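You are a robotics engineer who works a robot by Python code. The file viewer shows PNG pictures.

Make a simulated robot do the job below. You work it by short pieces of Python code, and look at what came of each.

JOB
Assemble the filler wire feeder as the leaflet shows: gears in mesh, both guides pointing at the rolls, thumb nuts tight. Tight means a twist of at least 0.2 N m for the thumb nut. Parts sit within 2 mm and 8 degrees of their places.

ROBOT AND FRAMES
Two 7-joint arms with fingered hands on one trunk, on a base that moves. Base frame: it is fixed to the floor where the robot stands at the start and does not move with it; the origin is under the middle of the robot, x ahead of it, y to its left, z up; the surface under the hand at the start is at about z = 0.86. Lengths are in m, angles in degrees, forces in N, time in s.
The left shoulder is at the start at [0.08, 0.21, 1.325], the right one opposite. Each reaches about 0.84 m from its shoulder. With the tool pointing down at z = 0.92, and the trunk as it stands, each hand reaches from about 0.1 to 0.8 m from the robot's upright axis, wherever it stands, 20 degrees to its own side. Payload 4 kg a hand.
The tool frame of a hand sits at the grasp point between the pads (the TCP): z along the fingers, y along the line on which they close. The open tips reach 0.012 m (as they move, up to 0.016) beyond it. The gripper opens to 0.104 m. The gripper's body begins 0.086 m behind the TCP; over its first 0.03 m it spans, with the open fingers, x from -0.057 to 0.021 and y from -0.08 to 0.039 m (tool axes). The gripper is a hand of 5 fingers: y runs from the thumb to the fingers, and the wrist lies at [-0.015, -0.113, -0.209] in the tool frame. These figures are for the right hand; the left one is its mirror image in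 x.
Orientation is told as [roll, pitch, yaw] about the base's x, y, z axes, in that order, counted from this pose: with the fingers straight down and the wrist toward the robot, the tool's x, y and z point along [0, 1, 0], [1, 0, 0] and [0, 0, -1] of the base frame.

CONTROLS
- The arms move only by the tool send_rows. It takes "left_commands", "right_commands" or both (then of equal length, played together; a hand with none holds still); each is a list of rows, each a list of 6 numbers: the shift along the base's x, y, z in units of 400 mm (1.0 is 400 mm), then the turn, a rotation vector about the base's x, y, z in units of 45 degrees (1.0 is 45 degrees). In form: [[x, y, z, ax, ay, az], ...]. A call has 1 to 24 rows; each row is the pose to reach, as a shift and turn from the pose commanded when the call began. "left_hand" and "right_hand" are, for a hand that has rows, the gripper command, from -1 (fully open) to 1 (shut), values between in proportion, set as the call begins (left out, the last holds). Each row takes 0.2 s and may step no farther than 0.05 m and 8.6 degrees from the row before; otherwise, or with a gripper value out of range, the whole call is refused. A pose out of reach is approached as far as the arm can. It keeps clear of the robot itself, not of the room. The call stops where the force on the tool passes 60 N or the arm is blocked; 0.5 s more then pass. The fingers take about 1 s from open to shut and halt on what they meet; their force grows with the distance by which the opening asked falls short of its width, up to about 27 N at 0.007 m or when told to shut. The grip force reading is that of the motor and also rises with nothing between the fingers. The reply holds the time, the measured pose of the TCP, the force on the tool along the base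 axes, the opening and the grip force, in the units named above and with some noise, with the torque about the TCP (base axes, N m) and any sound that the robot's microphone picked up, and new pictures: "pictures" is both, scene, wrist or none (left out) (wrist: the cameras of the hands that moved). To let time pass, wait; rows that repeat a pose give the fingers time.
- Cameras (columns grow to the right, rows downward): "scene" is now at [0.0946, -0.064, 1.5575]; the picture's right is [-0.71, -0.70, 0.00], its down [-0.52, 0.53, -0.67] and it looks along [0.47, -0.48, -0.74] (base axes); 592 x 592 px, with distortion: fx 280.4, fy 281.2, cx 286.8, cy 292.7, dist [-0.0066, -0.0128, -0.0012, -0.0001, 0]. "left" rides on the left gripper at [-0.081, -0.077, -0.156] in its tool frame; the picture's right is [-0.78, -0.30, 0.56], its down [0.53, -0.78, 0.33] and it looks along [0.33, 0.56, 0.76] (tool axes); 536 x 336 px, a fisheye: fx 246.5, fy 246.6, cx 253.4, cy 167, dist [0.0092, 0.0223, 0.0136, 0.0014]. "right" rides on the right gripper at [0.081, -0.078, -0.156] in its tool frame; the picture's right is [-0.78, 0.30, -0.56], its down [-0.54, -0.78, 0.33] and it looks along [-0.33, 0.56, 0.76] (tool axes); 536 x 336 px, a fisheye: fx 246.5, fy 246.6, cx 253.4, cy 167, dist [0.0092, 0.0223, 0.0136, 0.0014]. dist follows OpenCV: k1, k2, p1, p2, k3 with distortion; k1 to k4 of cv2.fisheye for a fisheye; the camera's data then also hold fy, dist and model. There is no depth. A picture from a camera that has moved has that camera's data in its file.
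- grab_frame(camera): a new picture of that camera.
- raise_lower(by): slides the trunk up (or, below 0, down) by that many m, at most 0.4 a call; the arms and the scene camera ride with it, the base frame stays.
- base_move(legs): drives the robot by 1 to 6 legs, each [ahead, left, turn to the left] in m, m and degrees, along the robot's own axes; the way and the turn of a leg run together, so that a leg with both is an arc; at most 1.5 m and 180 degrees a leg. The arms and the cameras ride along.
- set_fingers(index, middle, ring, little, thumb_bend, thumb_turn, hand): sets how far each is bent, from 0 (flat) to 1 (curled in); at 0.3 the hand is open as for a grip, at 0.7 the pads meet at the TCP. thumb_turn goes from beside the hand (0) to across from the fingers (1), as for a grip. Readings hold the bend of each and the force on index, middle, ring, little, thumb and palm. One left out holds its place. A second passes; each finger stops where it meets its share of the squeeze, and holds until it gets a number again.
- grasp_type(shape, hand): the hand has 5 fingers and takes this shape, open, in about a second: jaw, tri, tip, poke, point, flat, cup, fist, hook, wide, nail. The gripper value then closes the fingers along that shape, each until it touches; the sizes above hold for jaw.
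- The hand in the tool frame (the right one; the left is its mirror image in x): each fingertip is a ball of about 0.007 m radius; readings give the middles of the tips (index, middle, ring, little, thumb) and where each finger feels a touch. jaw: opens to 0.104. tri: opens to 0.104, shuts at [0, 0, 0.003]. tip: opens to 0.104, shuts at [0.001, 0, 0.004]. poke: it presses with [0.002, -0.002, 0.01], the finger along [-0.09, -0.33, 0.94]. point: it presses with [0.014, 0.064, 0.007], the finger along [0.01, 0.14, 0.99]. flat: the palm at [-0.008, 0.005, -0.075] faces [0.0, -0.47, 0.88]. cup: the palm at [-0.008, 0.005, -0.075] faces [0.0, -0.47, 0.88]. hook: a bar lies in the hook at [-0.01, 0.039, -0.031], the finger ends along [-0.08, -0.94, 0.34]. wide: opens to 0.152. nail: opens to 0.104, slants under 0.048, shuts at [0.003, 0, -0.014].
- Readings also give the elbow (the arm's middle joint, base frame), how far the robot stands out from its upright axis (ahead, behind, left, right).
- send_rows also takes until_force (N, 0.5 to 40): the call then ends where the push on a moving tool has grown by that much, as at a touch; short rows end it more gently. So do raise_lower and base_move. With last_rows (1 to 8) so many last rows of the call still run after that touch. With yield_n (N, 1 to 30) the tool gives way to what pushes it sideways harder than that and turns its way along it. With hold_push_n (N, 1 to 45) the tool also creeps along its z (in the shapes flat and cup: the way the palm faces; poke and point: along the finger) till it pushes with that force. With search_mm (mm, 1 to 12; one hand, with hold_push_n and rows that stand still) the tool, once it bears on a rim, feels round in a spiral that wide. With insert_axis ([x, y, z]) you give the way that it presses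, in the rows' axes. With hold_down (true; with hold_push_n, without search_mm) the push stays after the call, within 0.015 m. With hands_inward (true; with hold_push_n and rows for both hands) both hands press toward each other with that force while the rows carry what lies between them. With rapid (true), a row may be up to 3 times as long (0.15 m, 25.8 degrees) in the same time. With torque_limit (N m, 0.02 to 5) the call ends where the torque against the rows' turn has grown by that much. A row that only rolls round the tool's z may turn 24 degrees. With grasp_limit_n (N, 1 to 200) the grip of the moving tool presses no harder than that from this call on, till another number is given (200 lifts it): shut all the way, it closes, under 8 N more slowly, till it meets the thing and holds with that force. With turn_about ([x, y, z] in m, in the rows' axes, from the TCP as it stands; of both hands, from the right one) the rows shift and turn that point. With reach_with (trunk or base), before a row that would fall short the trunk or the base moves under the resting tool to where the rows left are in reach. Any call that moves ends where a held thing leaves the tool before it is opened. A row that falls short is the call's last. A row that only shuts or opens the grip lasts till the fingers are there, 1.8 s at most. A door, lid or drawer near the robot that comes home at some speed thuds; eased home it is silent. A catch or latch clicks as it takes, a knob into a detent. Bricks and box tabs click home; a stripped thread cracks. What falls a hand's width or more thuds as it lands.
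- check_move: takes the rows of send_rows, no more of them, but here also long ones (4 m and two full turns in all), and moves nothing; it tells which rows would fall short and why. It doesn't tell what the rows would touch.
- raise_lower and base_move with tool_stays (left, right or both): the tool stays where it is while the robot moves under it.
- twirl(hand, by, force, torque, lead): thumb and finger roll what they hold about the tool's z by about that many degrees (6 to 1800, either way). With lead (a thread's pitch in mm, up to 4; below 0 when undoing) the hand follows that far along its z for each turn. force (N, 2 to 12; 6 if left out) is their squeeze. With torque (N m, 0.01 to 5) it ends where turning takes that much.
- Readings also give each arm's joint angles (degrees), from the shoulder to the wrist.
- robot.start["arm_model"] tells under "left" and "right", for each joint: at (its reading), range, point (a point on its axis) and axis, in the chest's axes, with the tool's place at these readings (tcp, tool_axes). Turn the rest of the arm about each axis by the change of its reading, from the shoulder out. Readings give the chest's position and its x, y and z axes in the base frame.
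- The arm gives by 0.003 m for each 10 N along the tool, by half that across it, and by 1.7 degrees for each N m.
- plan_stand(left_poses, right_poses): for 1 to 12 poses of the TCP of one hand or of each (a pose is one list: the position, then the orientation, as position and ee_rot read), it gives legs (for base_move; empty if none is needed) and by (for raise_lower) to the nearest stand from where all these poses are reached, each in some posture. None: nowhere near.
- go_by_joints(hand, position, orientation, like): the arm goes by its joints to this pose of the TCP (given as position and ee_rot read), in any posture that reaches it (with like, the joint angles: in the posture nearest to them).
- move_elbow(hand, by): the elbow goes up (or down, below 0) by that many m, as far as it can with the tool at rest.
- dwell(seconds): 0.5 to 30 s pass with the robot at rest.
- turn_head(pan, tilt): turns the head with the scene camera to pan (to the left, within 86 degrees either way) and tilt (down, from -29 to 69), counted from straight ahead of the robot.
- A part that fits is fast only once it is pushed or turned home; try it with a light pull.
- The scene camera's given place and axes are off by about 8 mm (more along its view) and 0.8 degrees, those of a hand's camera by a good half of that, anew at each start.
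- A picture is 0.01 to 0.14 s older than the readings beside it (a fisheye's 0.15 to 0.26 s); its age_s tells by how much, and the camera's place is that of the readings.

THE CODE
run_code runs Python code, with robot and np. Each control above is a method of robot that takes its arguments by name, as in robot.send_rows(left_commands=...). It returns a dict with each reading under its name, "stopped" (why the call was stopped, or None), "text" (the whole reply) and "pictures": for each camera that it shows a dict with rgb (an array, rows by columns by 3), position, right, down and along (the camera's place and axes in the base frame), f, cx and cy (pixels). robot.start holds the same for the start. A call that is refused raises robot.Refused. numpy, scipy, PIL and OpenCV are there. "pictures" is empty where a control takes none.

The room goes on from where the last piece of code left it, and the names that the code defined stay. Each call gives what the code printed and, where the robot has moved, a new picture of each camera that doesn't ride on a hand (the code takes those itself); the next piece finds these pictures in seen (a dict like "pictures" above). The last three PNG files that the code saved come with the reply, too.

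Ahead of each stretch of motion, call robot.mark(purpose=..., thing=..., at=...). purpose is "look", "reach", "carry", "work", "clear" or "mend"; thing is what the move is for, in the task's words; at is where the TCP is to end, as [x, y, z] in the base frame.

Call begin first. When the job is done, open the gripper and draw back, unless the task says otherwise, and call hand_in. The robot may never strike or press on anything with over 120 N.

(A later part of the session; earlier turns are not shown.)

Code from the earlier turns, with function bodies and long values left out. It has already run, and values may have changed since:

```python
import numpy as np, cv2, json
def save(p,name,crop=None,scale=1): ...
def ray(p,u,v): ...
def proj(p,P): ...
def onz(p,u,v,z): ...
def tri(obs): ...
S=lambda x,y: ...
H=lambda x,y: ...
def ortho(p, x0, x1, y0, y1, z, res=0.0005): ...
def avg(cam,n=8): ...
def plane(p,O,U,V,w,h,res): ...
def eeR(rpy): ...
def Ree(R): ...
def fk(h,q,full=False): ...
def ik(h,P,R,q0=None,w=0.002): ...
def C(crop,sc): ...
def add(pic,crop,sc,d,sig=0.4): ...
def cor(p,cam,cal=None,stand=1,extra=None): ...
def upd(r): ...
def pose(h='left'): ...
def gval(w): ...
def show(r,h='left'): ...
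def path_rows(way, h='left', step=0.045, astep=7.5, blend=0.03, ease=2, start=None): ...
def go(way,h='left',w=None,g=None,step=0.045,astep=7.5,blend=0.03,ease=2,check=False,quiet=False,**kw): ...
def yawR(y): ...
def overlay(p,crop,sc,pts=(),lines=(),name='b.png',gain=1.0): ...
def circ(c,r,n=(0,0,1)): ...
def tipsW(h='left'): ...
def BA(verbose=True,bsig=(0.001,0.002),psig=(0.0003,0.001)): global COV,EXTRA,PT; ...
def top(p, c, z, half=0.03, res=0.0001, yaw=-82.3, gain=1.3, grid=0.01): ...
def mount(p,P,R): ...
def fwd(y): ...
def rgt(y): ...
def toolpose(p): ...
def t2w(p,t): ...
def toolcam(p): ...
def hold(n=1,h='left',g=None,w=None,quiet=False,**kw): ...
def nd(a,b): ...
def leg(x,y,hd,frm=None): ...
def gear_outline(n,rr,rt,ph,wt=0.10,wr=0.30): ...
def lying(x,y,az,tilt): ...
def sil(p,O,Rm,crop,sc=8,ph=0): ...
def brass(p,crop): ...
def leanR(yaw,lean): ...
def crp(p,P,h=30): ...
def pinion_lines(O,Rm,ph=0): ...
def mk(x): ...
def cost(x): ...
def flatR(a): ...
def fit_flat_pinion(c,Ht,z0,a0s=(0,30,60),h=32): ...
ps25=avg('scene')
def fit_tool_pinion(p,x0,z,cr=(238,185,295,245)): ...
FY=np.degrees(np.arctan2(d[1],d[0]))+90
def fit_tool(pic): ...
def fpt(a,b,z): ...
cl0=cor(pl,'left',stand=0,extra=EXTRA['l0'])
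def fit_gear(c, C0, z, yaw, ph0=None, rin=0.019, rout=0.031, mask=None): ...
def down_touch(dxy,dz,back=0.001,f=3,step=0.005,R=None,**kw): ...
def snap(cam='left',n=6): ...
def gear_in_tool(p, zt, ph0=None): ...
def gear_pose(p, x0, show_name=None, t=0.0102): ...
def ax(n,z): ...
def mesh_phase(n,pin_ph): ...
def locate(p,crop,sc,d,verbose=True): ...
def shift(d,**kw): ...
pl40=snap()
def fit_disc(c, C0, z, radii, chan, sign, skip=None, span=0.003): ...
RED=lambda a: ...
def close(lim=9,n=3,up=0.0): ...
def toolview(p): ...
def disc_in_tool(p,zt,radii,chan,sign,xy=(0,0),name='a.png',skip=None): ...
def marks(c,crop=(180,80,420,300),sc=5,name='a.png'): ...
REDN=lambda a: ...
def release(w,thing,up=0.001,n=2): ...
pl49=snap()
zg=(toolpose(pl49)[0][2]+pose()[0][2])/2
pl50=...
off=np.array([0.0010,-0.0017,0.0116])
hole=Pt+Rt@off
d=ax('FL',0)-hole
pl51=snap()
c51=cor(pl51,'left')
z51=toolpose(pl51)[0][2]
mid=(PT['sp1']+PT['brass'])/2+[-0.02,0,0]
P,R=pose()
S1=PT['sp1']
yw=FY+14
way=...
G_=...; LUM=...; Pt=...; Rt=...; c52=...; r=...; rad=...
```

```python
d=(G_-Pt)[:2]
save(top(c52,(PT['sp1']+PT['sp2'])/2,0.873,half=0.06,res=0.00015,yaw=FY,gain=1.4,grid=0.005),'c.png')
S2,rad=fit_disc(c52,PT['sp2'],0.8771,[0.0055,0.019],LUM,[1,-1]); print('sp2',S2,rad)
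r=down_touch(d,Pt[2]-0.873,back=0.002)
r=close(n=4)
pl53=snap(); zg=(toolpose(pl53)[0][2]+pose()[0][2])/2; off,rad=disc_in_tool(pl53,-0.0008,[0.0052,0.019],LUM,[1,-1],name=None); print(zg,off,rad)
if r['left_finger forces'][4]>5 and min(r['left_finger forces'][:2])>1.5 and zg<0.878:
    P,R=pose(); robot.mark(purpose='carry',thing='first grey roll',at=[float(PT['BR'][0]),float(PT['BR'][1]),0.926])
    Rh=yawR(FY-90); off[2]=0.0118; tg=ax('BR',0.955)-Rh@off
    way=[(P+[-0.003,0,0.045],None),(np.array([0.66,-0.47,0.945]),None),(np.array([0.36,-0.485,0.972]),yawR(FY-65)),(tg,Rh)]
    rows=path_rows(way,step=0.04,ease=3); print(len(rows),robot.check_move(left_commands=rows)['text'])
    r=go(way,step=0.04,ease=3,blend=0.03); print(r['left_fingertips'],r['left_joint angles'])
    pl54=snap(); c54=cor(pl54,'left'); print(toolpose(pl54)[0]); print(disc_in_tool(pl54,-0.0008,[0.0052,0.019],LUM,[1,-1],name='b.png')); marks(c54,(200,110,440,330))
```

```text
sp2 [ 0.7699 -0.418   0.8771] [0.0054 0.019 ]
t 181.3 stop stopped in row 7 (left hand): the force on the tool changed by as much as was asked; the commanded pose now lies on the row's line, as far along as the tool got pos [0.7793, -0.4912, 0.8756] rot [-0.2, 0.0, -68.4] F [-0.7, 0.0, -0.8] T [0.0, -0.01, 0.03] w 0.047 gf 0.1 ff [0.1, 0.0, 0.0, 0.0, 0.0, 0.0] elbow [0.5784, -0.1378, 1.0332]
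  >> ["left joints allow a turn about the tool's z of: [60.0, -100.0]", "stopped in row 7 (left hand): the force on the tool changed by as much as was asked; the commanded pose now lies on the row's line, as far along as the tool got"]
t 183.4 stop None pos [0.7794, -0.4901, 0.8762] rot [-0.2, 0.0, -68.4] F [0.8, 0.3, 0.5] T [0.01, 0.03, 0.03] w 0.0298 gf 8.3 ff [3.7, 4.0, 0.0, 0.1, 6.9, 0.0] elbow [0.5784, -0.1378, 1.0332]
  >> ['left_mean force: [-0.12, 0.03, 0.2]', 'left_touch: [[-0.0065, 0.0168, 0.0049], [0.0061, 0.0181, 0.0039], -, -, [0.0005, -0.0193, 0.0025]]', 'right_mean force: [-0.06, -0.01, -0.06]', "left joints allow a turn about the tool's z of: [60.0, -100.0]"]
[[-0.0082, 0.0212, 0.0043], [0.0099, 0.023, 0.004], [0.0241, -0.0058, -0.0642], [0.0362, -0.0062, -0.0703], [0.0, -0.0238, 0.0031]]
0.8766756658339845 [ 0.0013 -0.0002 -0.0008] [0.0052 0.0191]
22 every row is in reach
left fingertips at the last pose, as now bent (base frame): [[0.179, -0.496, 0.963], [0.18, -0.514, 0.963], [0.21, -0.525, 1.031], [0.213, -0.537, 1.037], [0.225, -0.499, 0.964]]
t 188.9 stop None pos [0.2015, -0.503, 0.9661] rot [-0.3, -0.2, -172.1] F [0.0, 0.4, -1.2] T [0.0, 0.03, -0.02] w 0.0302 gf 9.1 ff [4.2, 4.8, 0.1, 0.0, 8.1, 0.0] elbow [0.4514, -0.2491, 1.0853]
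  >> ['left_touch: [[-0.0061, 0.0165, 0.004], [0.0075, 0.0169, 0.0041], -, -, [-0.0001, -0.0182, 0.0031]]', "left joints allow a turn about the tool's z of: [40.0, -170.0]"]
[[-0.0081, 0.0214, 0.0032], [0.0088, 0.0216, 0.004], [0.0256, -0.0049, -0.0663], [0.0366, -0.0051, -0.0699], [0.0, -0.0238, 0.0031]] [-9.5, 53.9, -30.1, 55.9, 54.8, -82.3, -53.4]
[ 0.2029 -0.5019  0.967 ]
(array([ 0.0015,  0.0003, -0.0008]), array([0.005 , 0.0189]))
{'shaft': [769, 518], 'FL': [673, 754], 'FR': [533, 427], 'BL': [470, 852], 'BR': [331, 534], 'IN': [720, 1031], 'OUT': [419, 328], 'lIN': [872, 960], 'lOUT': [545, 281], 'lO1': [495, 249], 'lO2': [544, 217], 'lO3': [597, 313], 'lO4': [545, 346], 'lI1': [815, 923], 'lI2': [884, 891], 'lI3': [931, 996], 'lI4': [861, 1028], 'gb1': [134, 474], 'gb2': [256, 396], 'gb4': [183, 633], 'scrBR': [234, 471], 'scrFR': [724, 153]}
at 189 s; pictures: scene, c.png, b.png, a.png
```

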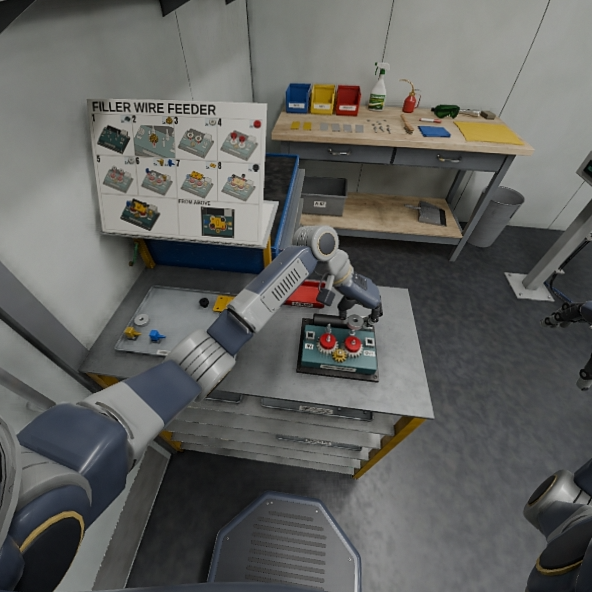

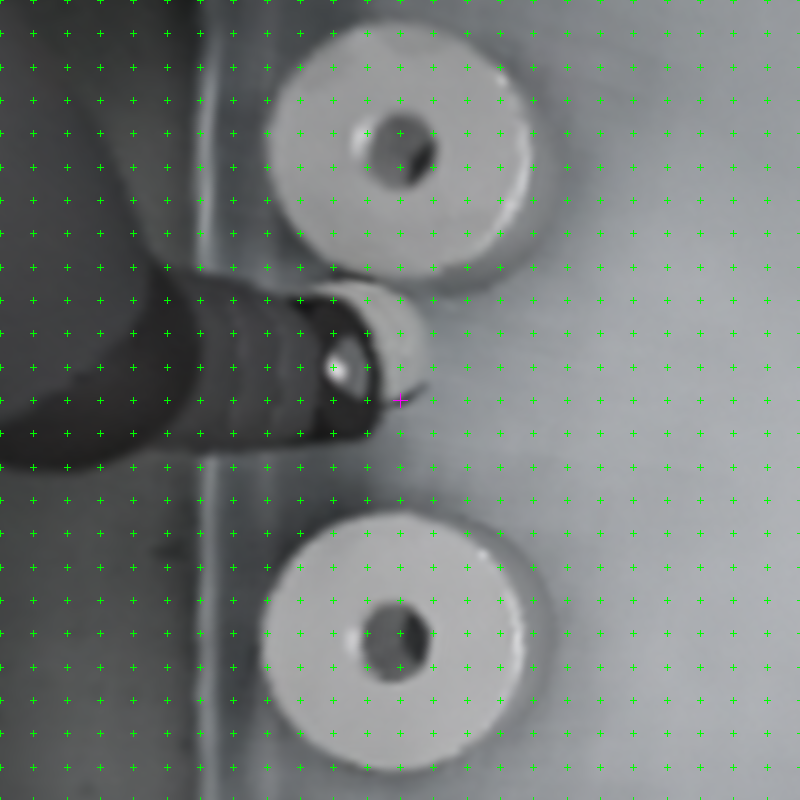

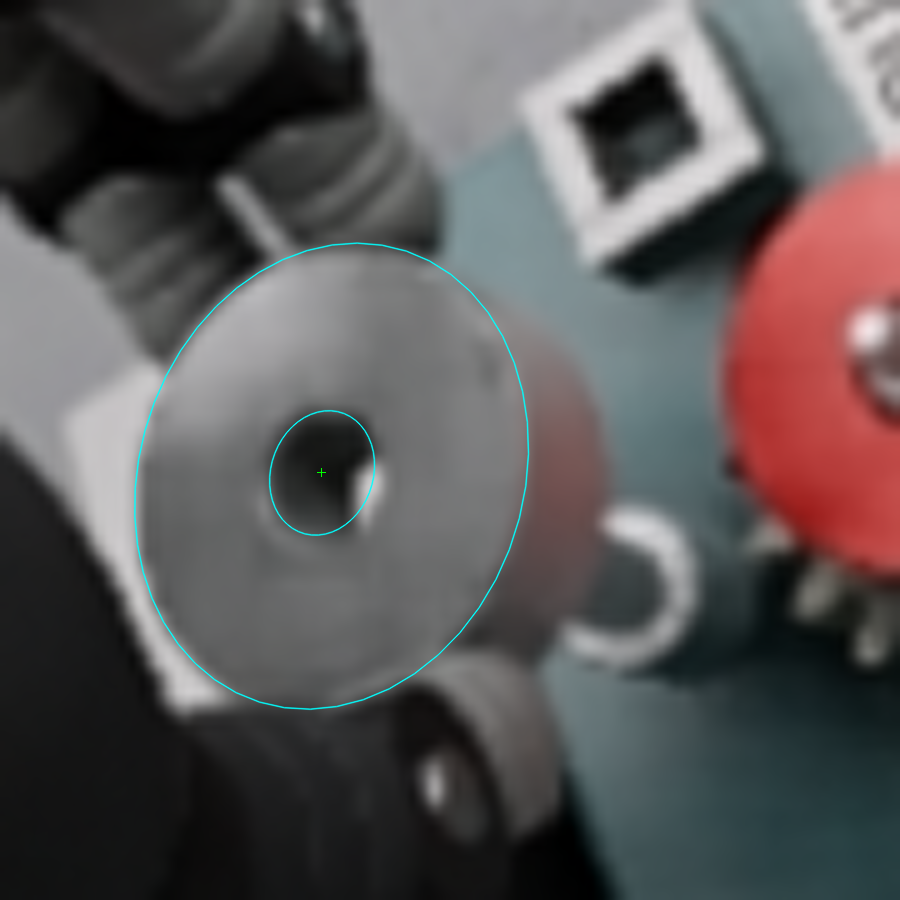

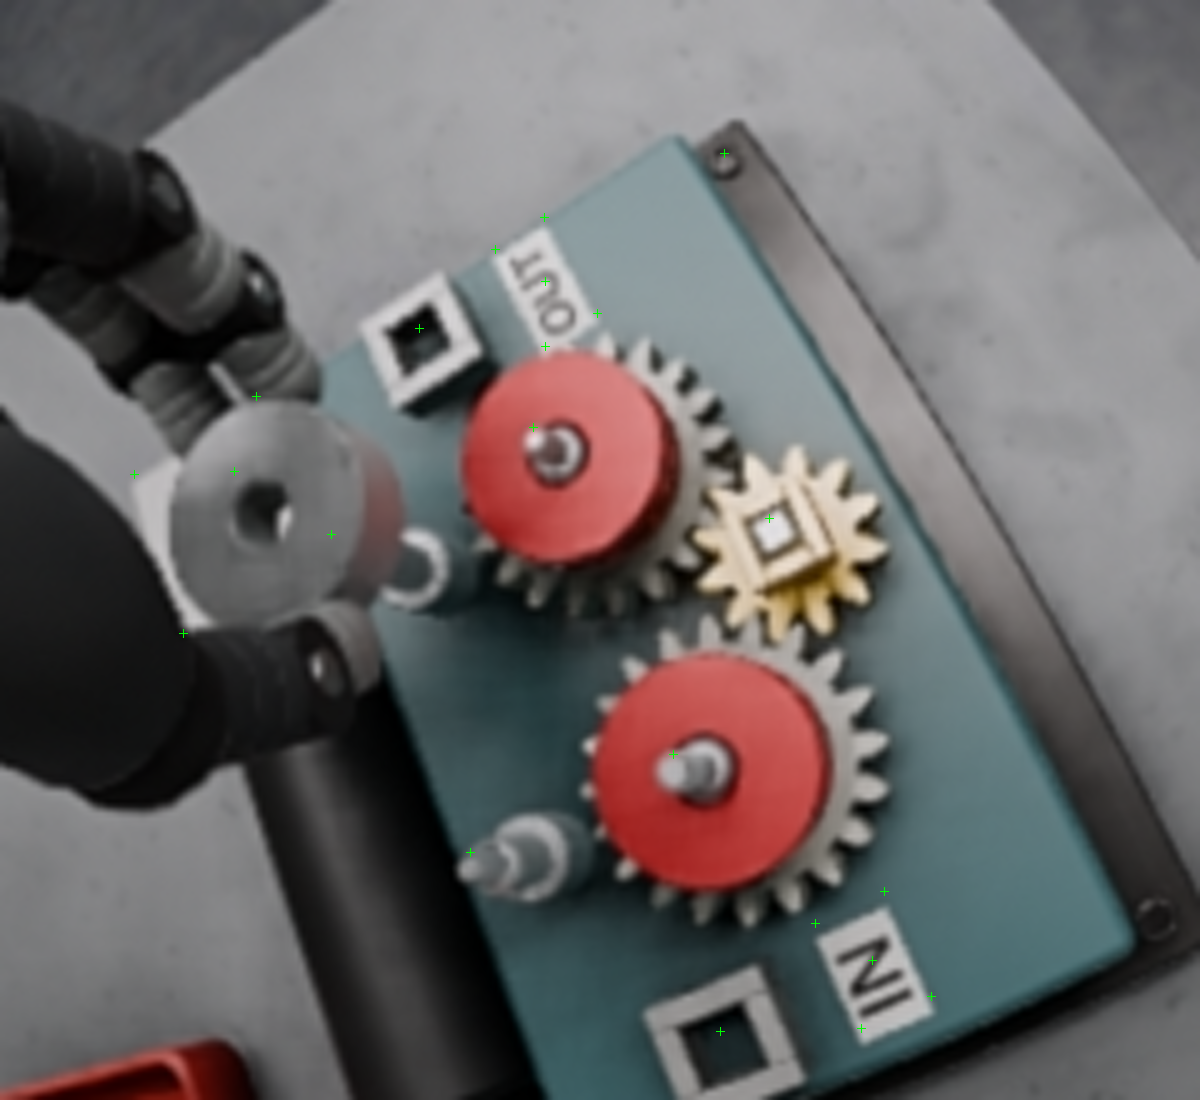

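```python
Pt,Rt,c54=locate(pl54,(200,110),5,{'OUT':(419,339),'lO1':(492,258),'lO2':(544,226),'lO3':(598,323),'FR':(537,440),'shaft':(772,532),'FL':(674,770),'BL':(470,868),'IN':(722,1047),'lI1':(815,939),'lI2':(886,906),'lI3':(935,1013),'lI4':(863,1046),'scrFR':(725,162)})
off=np.array([0.0016,0.0002,0.0121]); hole=Pt+Rt@off; d=ax('BR',0)-hole; print(Pt,'hole',hole,'d',d)
r=down_touch(d[:2],hole[2]-0.9125,back=0,f=4.5,step=0.005)
pl55=snap(); c55=cor(pl55,'left'); z55=(toolpose(pl55)[0][2]+pose()[0][2])/2; print(z55); overlay(c55,(205,130,355,280),7,name='a.png',gain=1.25)
```

```text
locate shift [-2.6  0.3 -1. ] [ 0.06  0.05 -0.06] rms 0.23
[ 0.2003 -0.5016  0.966 ] hole [ 0.2003 -0.5032  0.9539] d [ 0.0013 -0.0009 -0.9539]
t 191.1 stop None pos [0.2022, -0.5039, 0.9264] rot [-0.3, -0.2, -172.2] F [-2.0, -1.3, 0.6] T [0.0, -0.06, 0.0] w 0.0304 gf 9.3 ff [3.8, 6.0, 0.0, 0.0, 7.5, 0.1] elbow [0.4515, -0.2404, 1.0735]
  >> ['left_touch: [[-0.007, 0.017, 0.0034], [0.0074, 0.0179, 0.004], -, -, [0.0004, -0.0182, 0.0036]]', "left joints allow a turn about the tool's z of: [40.0, -160.0]"]
0.9262993898988303
at 191 s; pictures: scene, a.png
```

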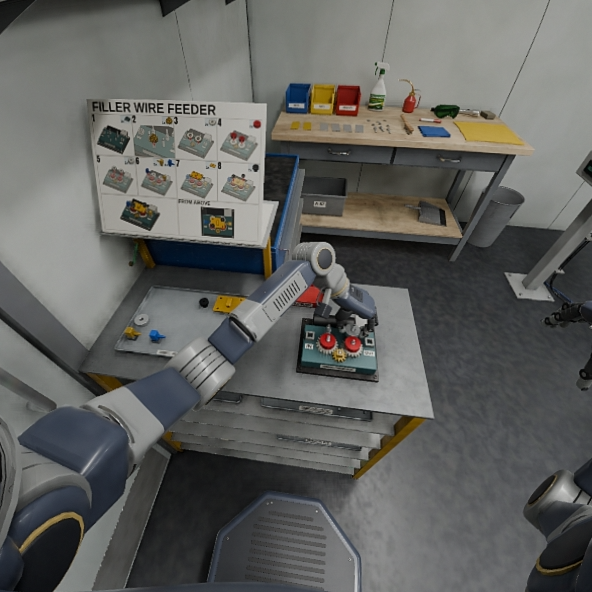

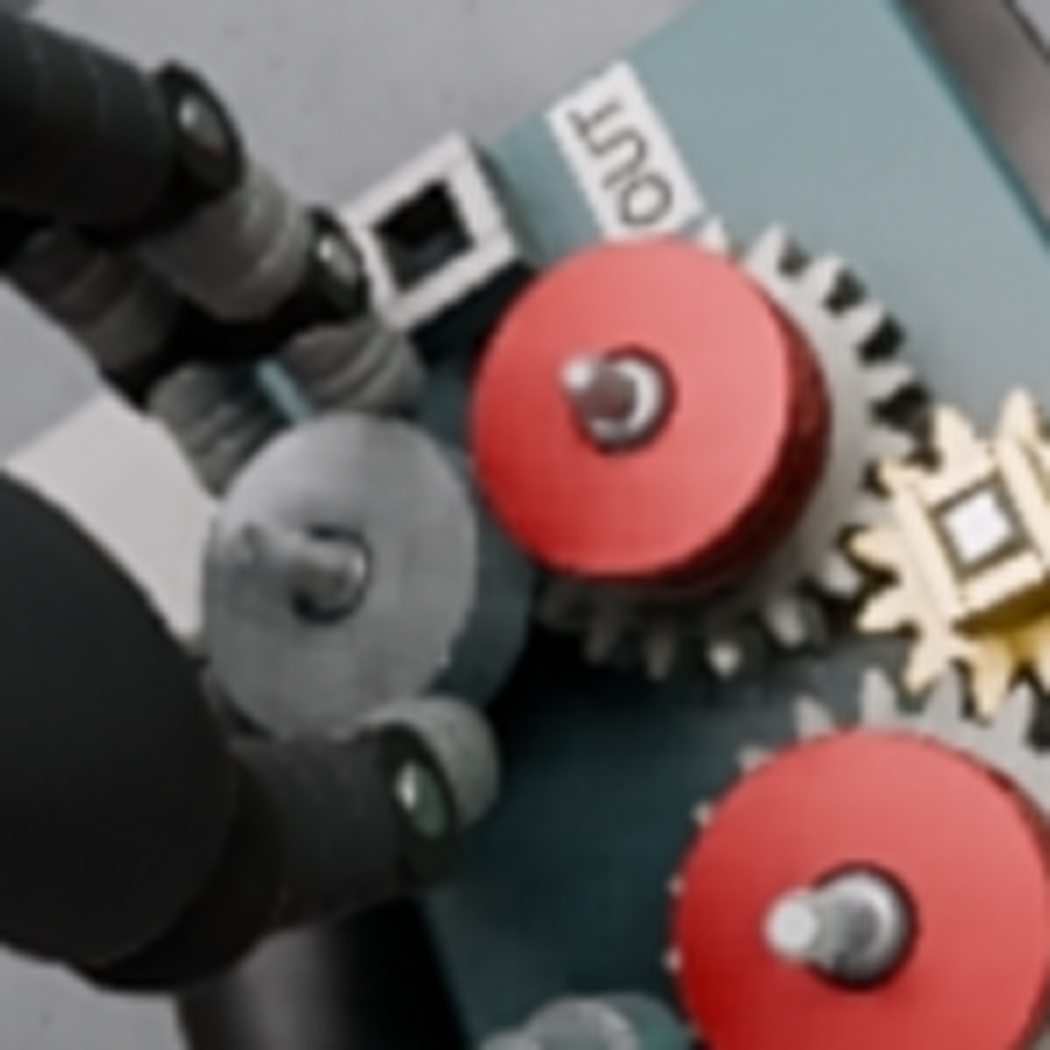

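```python
r=release(0.046,'first grey roll')
P,R=pose(); S2=np.array([0.7710,-0.4178,0.8771]); yw=FY+27
way=[(np.array([P[0],P[1],0.98]),None),(np.array([0.36,-0.48,0.982]),yawR(FY-60)),(np.array([0.66,-0.44,0.955]),yawR(yw-5)),(np.array([S2[0],S2[1],0.935]),yawR(yw)),(np.array([S2[0],S2[1],0.905]),yawR(yw))]
go(way,check=True)
if max(r['left_finger forces'])<1.0:
    robot.mark(purpose='reach',thing='second grey roll',at=[float(S2[0]),float(S2[1]),0.877])
    r=go(way,blend=0.025)
    pl56=snap(); c56=cor(pl56,'left'); Pt,Rt=toolpose(pl56); G_,rad=fit_disc(c56,S2,0.8771,[0.0055,0.019],LUM,[1,-1]); print(Pt,G_,rad,'in tool',Rt.T@(G_-Pt))
    overlay(c56,(205,150,405,336),6,[G_,PT['brass'],PT['blue']],[circ(G_,q) for q in rad],name='a.png',gain=1.3)
```

```text
t 192.6 stop None pos [0.2033, -0.5053, 0.9283] rot [-0.3, -0.2, -172.1] F [0.3, 0.4, 0.6] T [-0.02, 0.02, 0.0] w 0.0456 gf 0.1 ff [0.1, 0.1, 0.0, 0.0, 0.0, 0.0] elbow [0.4515, -0.2404, 1.0735]
  >> ["left joints allow a turn about the tool's z of: [40.0, -160.0]"]
21 every row is in reach
left fingertips at the last pose, as now bent (base frame): [[0.78, -0.445, 0.899], [0.795, -0.435, 0.899], [0.787, -0.397, 0.96], [0.795, -0.389, 0.966], [0.753, -0.39, 0.901]]
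t 197.4 stop None pos [0.7716, -0.415, 0.9035] rot [0.4, 0.3, -55.5] F [-0.9, -0.8, 0.3] T [0.02, 0.0, 0.0] w 0.0456 gf 0.0 ff [0.0, 0.0, 0.0, 0.1, 0.1, 0.0] elbow [0.5441, -0.0942, 1.0037]
  >> ["left joints allow a turn about the tool's z of: [100.0, -130.0]"]
[ 0.771  -0.4146  0.9041] [ 0.7705 -0.4166  0.8771] [0.0052 0.0191] in tool [-0.0017  0.0016  0.0269]
at 197 s; pictures: scene, a.png
```

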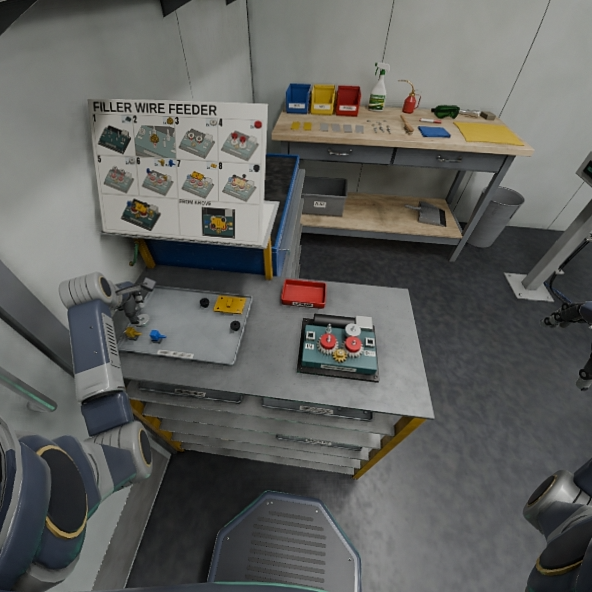

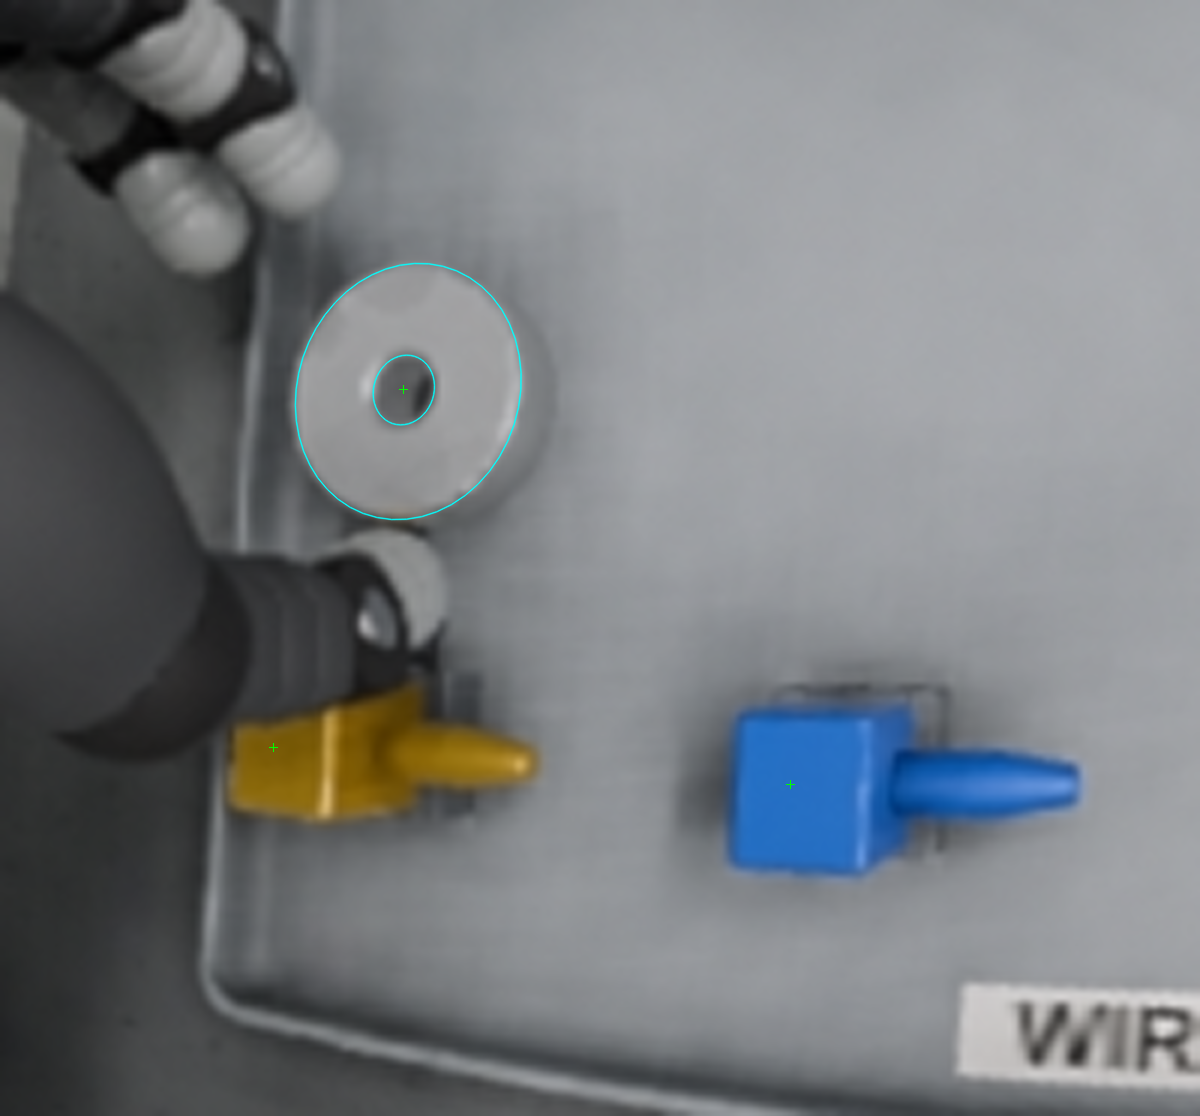

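```python
d=(G_-Pt-Rt@np.array([0.0006,0.0006,0]))[:2]
r=down_touch(d,Pt[2]-0.873,back=0.002,R=yawR(yw))
pl57=snap(); z57=(toolpose(pl57)[0][2]+pose()[0][2])/2; print(z57)
if z57<0.8785:
    r=close(n=4)
    pl58=snap(); zg=(toolpose(pl58)[0][2]+pose()[0][2])/2; off,rad=disc_in_tool(pl58,-0.0008,[0.0052,0.019],LUM,[1,-1],name=None); print(zg,off,rad)
    overlay(cor(pl58,'left'),(205,150,405,336),6,[PT['brass'],PT['blue']],name='a.png',gain=1.3)
else: overlay(cor(pl57,'left'),(205,150,405,336),6,[PT['brass'],PT['blue']],name='a.png',gain=1.3)
```

```text
t 199.5 stop stopped in row 8 (left hand): the force on the tool changed by as much as was asked; the commanded pose now lies on the row's line, as far along as the tool got pos [0.7696, -0.4173, 0.8761] rot [-0.2, -0.1, -55.5] F [-1.1, 0.6, 2.1] T [-0.03, -0.05, 0.02] w 0.0456 gf 0.1 ff [0.0, 1.3, 0.0, 0.0, 0.0, 0.0] elbow [0.5359, -0.0902, 0.9965]
  >> ['left_touch: [-, [0.0132, 0.0331, 0.0063], -, -, -]', "left joints allow a turn about the tool's z of: [100.0, -120.0]", "stopped in row 8 (left hand): the force on the tool changed by as much as was asked; the commanded pose now lies on the row's line, as far along as the tool got"]
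0.8761191316627153
t 200.8 stop None pos [0.7697, -0.417, 0.8757] rot [-0.2, 0.0, -55.5] F [-0.7, 0.5, 0.4] T [-0.05, -0.01, -0.03] w 0.0316 gf 8.9 ff [4.3, 4.0, 0.0, 0.0, 8.6, 0.1] elbow [0.5381, -0.0917, 0.9977]
  >> ['left_mean force: [-0.06, -0.02, 1.25]', 'left_touch: [[-0.008, 0.0176, 0.0054], [0.0082, 0.0166, 0.0041], -, -, [0.0001, -0.0204, 0.0046]]', 'right_mean force: [0.28, 0.06, 0.04]', "left joints allow a turn about the tool's z of: [100.0, -120.0]"]
[[-0.0095, 0.0211, 0.0034], [0.009, 0.0222, 0.004], [0.0254, -0.0074, -0.059], [0.0363, -0.0079, -0.0649], [-0.0001, -0.0239, 0.0035]]
0.8757484104453128 [ 0.0014 -0.0005 -0.0008] [0.0052 0.0191]
at 201 s; pictures: scene, a.png
```

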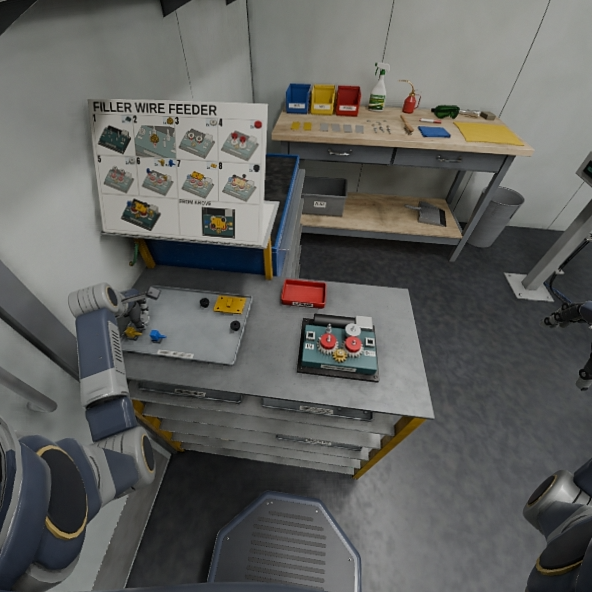

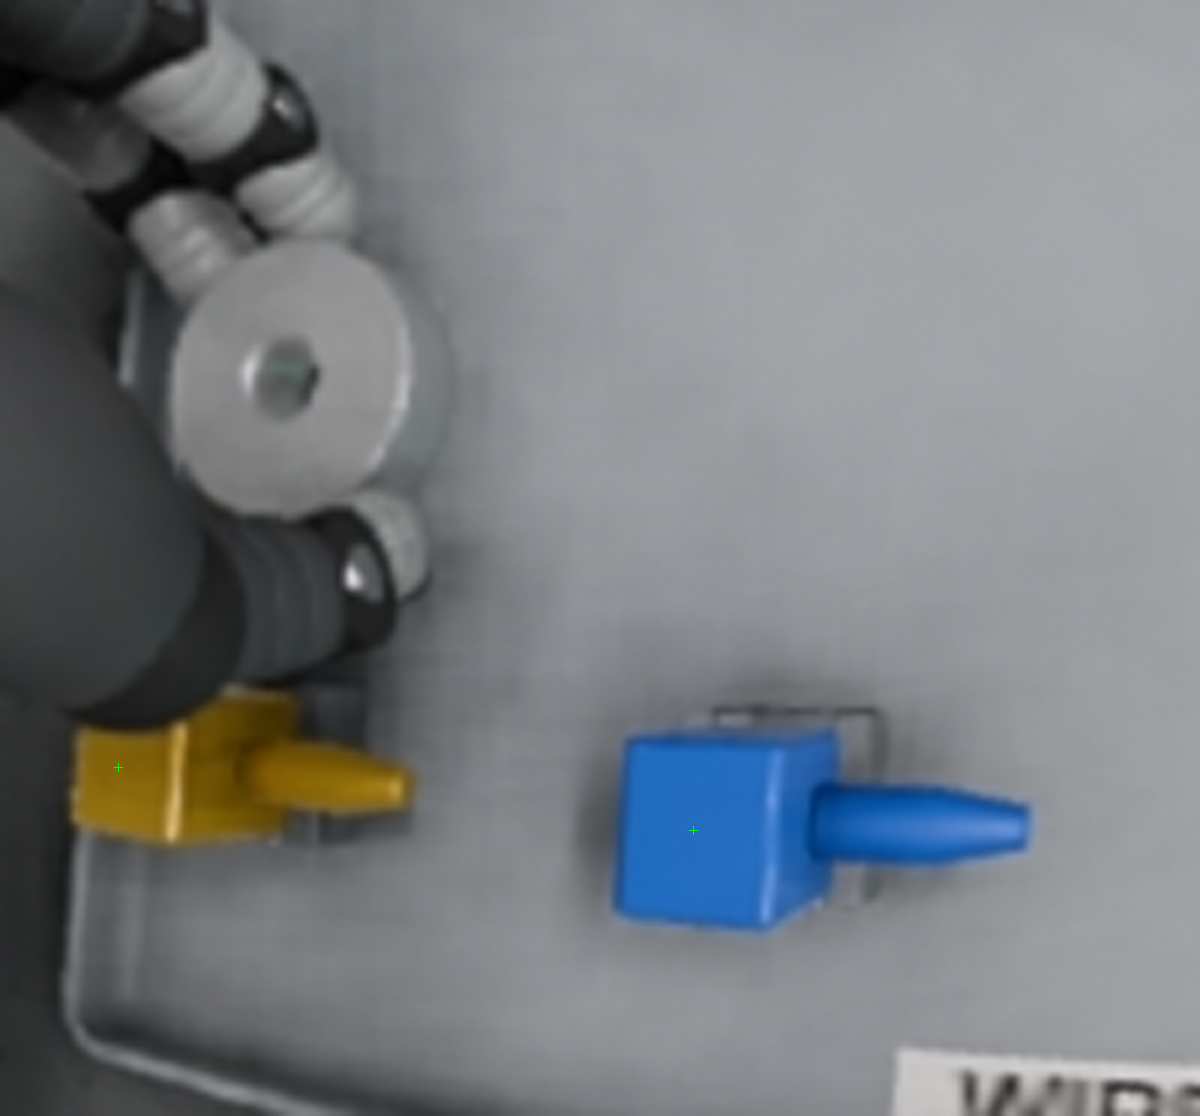

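```python
P,R=pose(); robot.mark(purpose='carry',thing='second grey roll',at=[float(PT['BL'][0]),float(PT['BL'][1]),0.926])
Rh=yawR(FY-88); off=np.array([0.0011,-0.0008,0.0116]); tg=ax('BL',0.952)-Rh@off
way=[(P+[-0.002,-0.002,0.058],None),(np.array([0.68,-0.43,0.95]),yawR(FY+15)),(np.array([0.37,-0.475,0.970]),yawR(FY-70)),(tg,Rh)]
rows=path_rows(way,step=0.04,ease=3); print(len(rows),robot.check_move(left_commands=rows)['text'])
r=go(way,step=0.04,ease=3,blend=0.025); print(r['left_fingertips'],r['left_joint angles'])
pl59=snap(); c59=cor(pl59,'left'); print(toolpose(pl59)[0]); print(disc_in_tool(pl59,-0.0012,[0.0052,0.019],LUM,[1,-1],name='b.png')); marks(c59,(190,70,430,290))
```

```text
21 every row is in reach
left fingertips at the last pose, as now bent (base frame): [[0.237, -0.49, 0.959], [0.239, -0.508, 0.959], [0.27, -0.519, 1.023], [0.273, -0.53, 1.029], [0.283, -0.492, 0.96]]
t 205.7 stop None pos [0.2578, -0.495, 0.9629] rot [0.2, 0.0, -170.1] F [0.1, 0.9, -1.5] T [-0.04, -0.01, -0.03] w 0.0299 gf 9.2 ff [4.1, 4.4, 0.0, 0.1, 8.2, 0.0] elbow [0.4803, -0.2307, 1.0658]
  >> ['left_touch: [[-0.0073, 0.0164, 0.004], [0.0083, 0.0171, 0.0044], -, -, [0.0009, -0.0192, 0.0031]]', "left joints allow a turn about the tool's z of: [60.0, -190.0]"]
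[[-0.0095, 0.0211, 0.0034], [0.009, 0.0222, 0.004], [0.0252, -0.0043, -0.0652], [0.0371, -0.0051, -0.0709], [-0.0001, -0.0239, 0.0035]] [-2.1, 49.1, -29.1, 63.5, 53.7, -86.5, -55.1]
[ 0.2572 -0.4951  0.9629]
(array([ 0.0015, -0.0003, -0.0012]), array([0.0053, 0.019 ]))
{'shaft': [684, 460], 'FL': [579, 644], 'FR': [470, 375], 'BL': [401, 755], 'BR': [289, 474], 'IN': [641, 951], 'OUT': [388, 323], 'lIN': [791, 892], 'lOUT': [505, 285], 'lO1': [463, 260], 'lO2': [507, 231], 'lO3': [550, 309], 'lO4': [503, 340], 'lI1': [737, 856], 'lI2': [801, 824], 'lI3': [846, 927], 'lI4': [780, 959], 'gb1': [134, 471], 'gb2': [244, 393], 'gb4': [170, 607], 'scrBR': [233, 485], 'scrFR': [682, 185]}
at 206 s; pictures: scene, b.png, a.png
```

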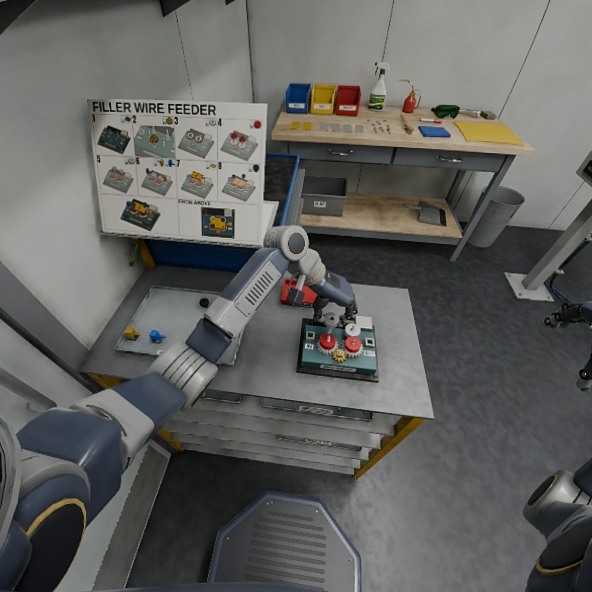

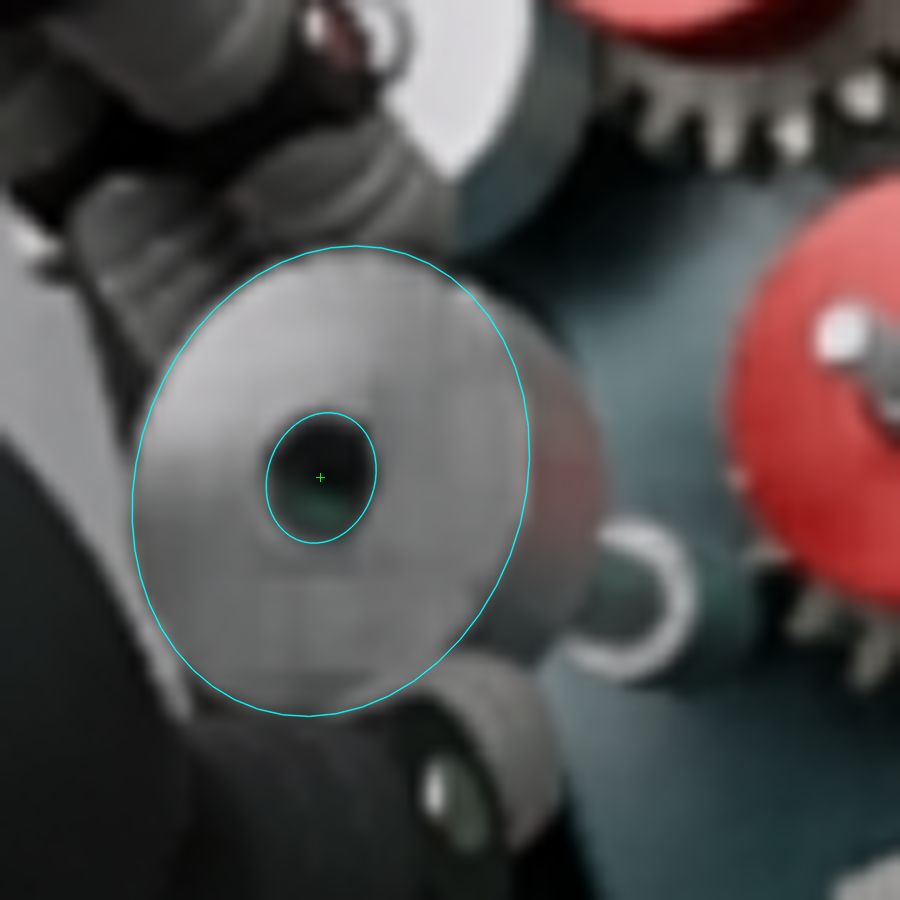

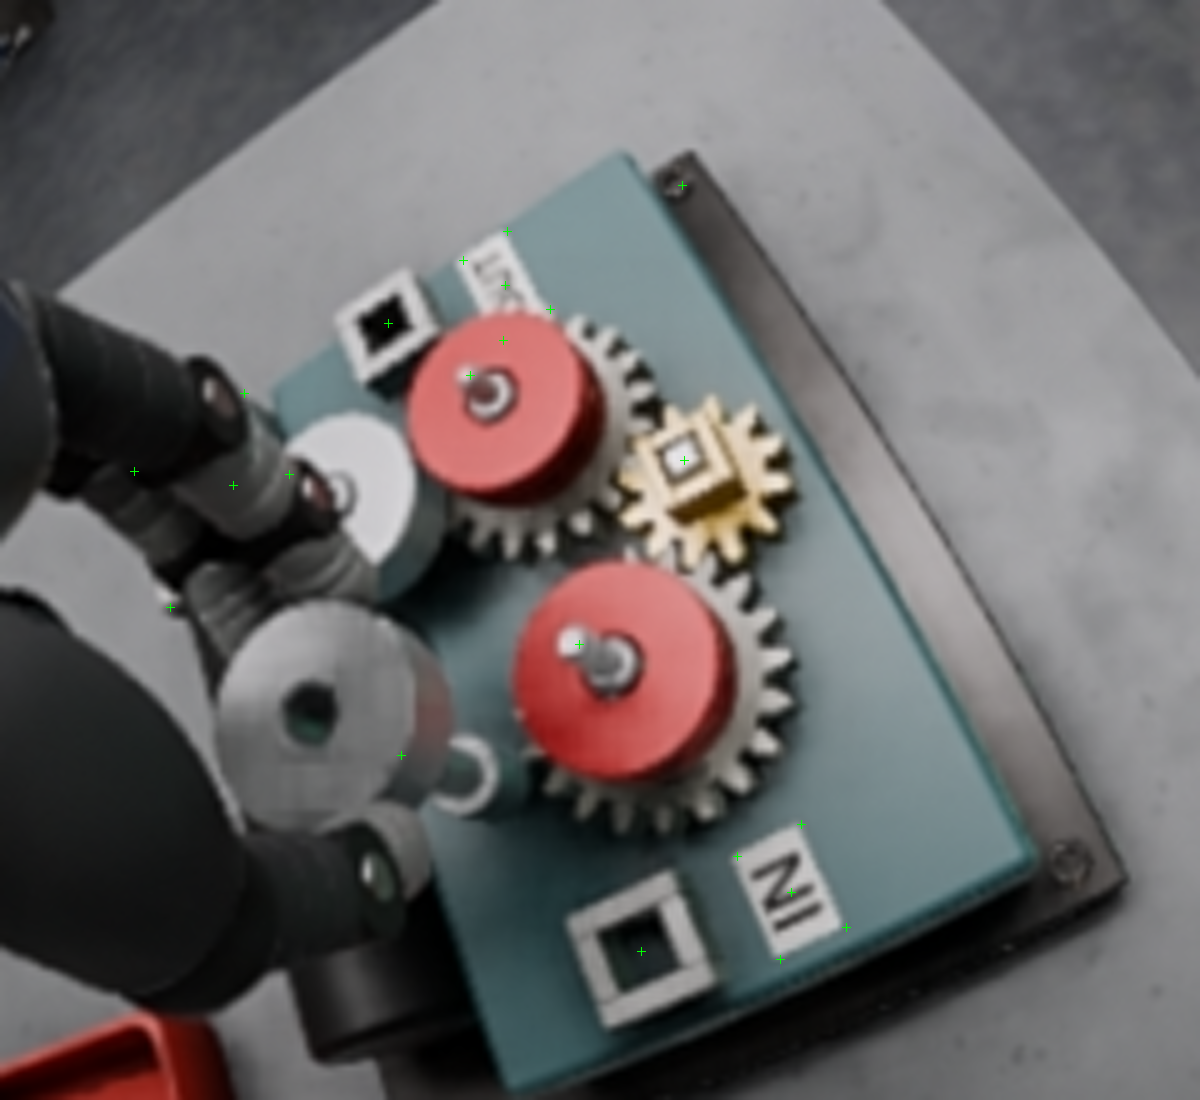

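```python
Pt,Rt,c59=locate(pl59,(190,70),5,{'OUT':(384,323),'lO1':(458,260),'lO2':(503,231),'FR':(467,376),'shaft':(681,460),'FL':(573,642),'IN':(639,948),'lI1':(733,855),'lI2':(799,822),'lI3':(845,926),'lI4':(779,957),'scrFR':(677,184)})
off=np.array([0.0015,-0.0003,0.0116]); hole=Pt+Rt@off; d=ax('BL',0)-hole; print(Pt,'hole',hole,'d',d)
r=down_touch(d[:2],hole[2]-0.9125,back=0,f=4.5,step=0.005)
pl60=snap(); c60=cor(pl60,'left'); z60=(toolpose(pl60)[0][2]+pose()[0][2])/2; print(z60); overlay(c60,(205,130,375,320),6,name='a.png',gain=1.25)
save(np.clip(pl56['rgb']*1.5,0,255),'b.png',(235,250,395,310),9); save(np.clip(pl58['rgb']*1.5,0,255),'c.png',(210,255,385,315),8)
```

```text
locate shift [ 0.3  0.5 -0.1] [-0.   -0.03 -0.16] rms 0.2
[ 0.2575 -0.4947  0.9628] hole [ 0.2581 -0.4961  0.9512] d [ 0.003  -0.     -0.9512]
t 207.7 stop None pos [0.2612, -0.4951, 0.9255] rot [0.2, -0.1, -170.1] F [-2.3, 1.4, 1.0] T [0.04, 0.0, 0.01] w 0.0282 gf 8.9 ff [5.6, 5.3, 0.0, 0.0, 8.2, 0.1] elbow [0.4821, -0.2166, 1.0565]
  >> ['left_touch: [[-0.007, 0.0162, 0.0039], [0.0076, 0.0181, 0.0034], -, -, [0.0009, -0.0188, 0.0024]]', "left joints allow a turn about the tool's z of: [50.0, -180.0]"]
0.926324818303772
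at 208 s; pictures: scene, a.png, b.png, c.png
```

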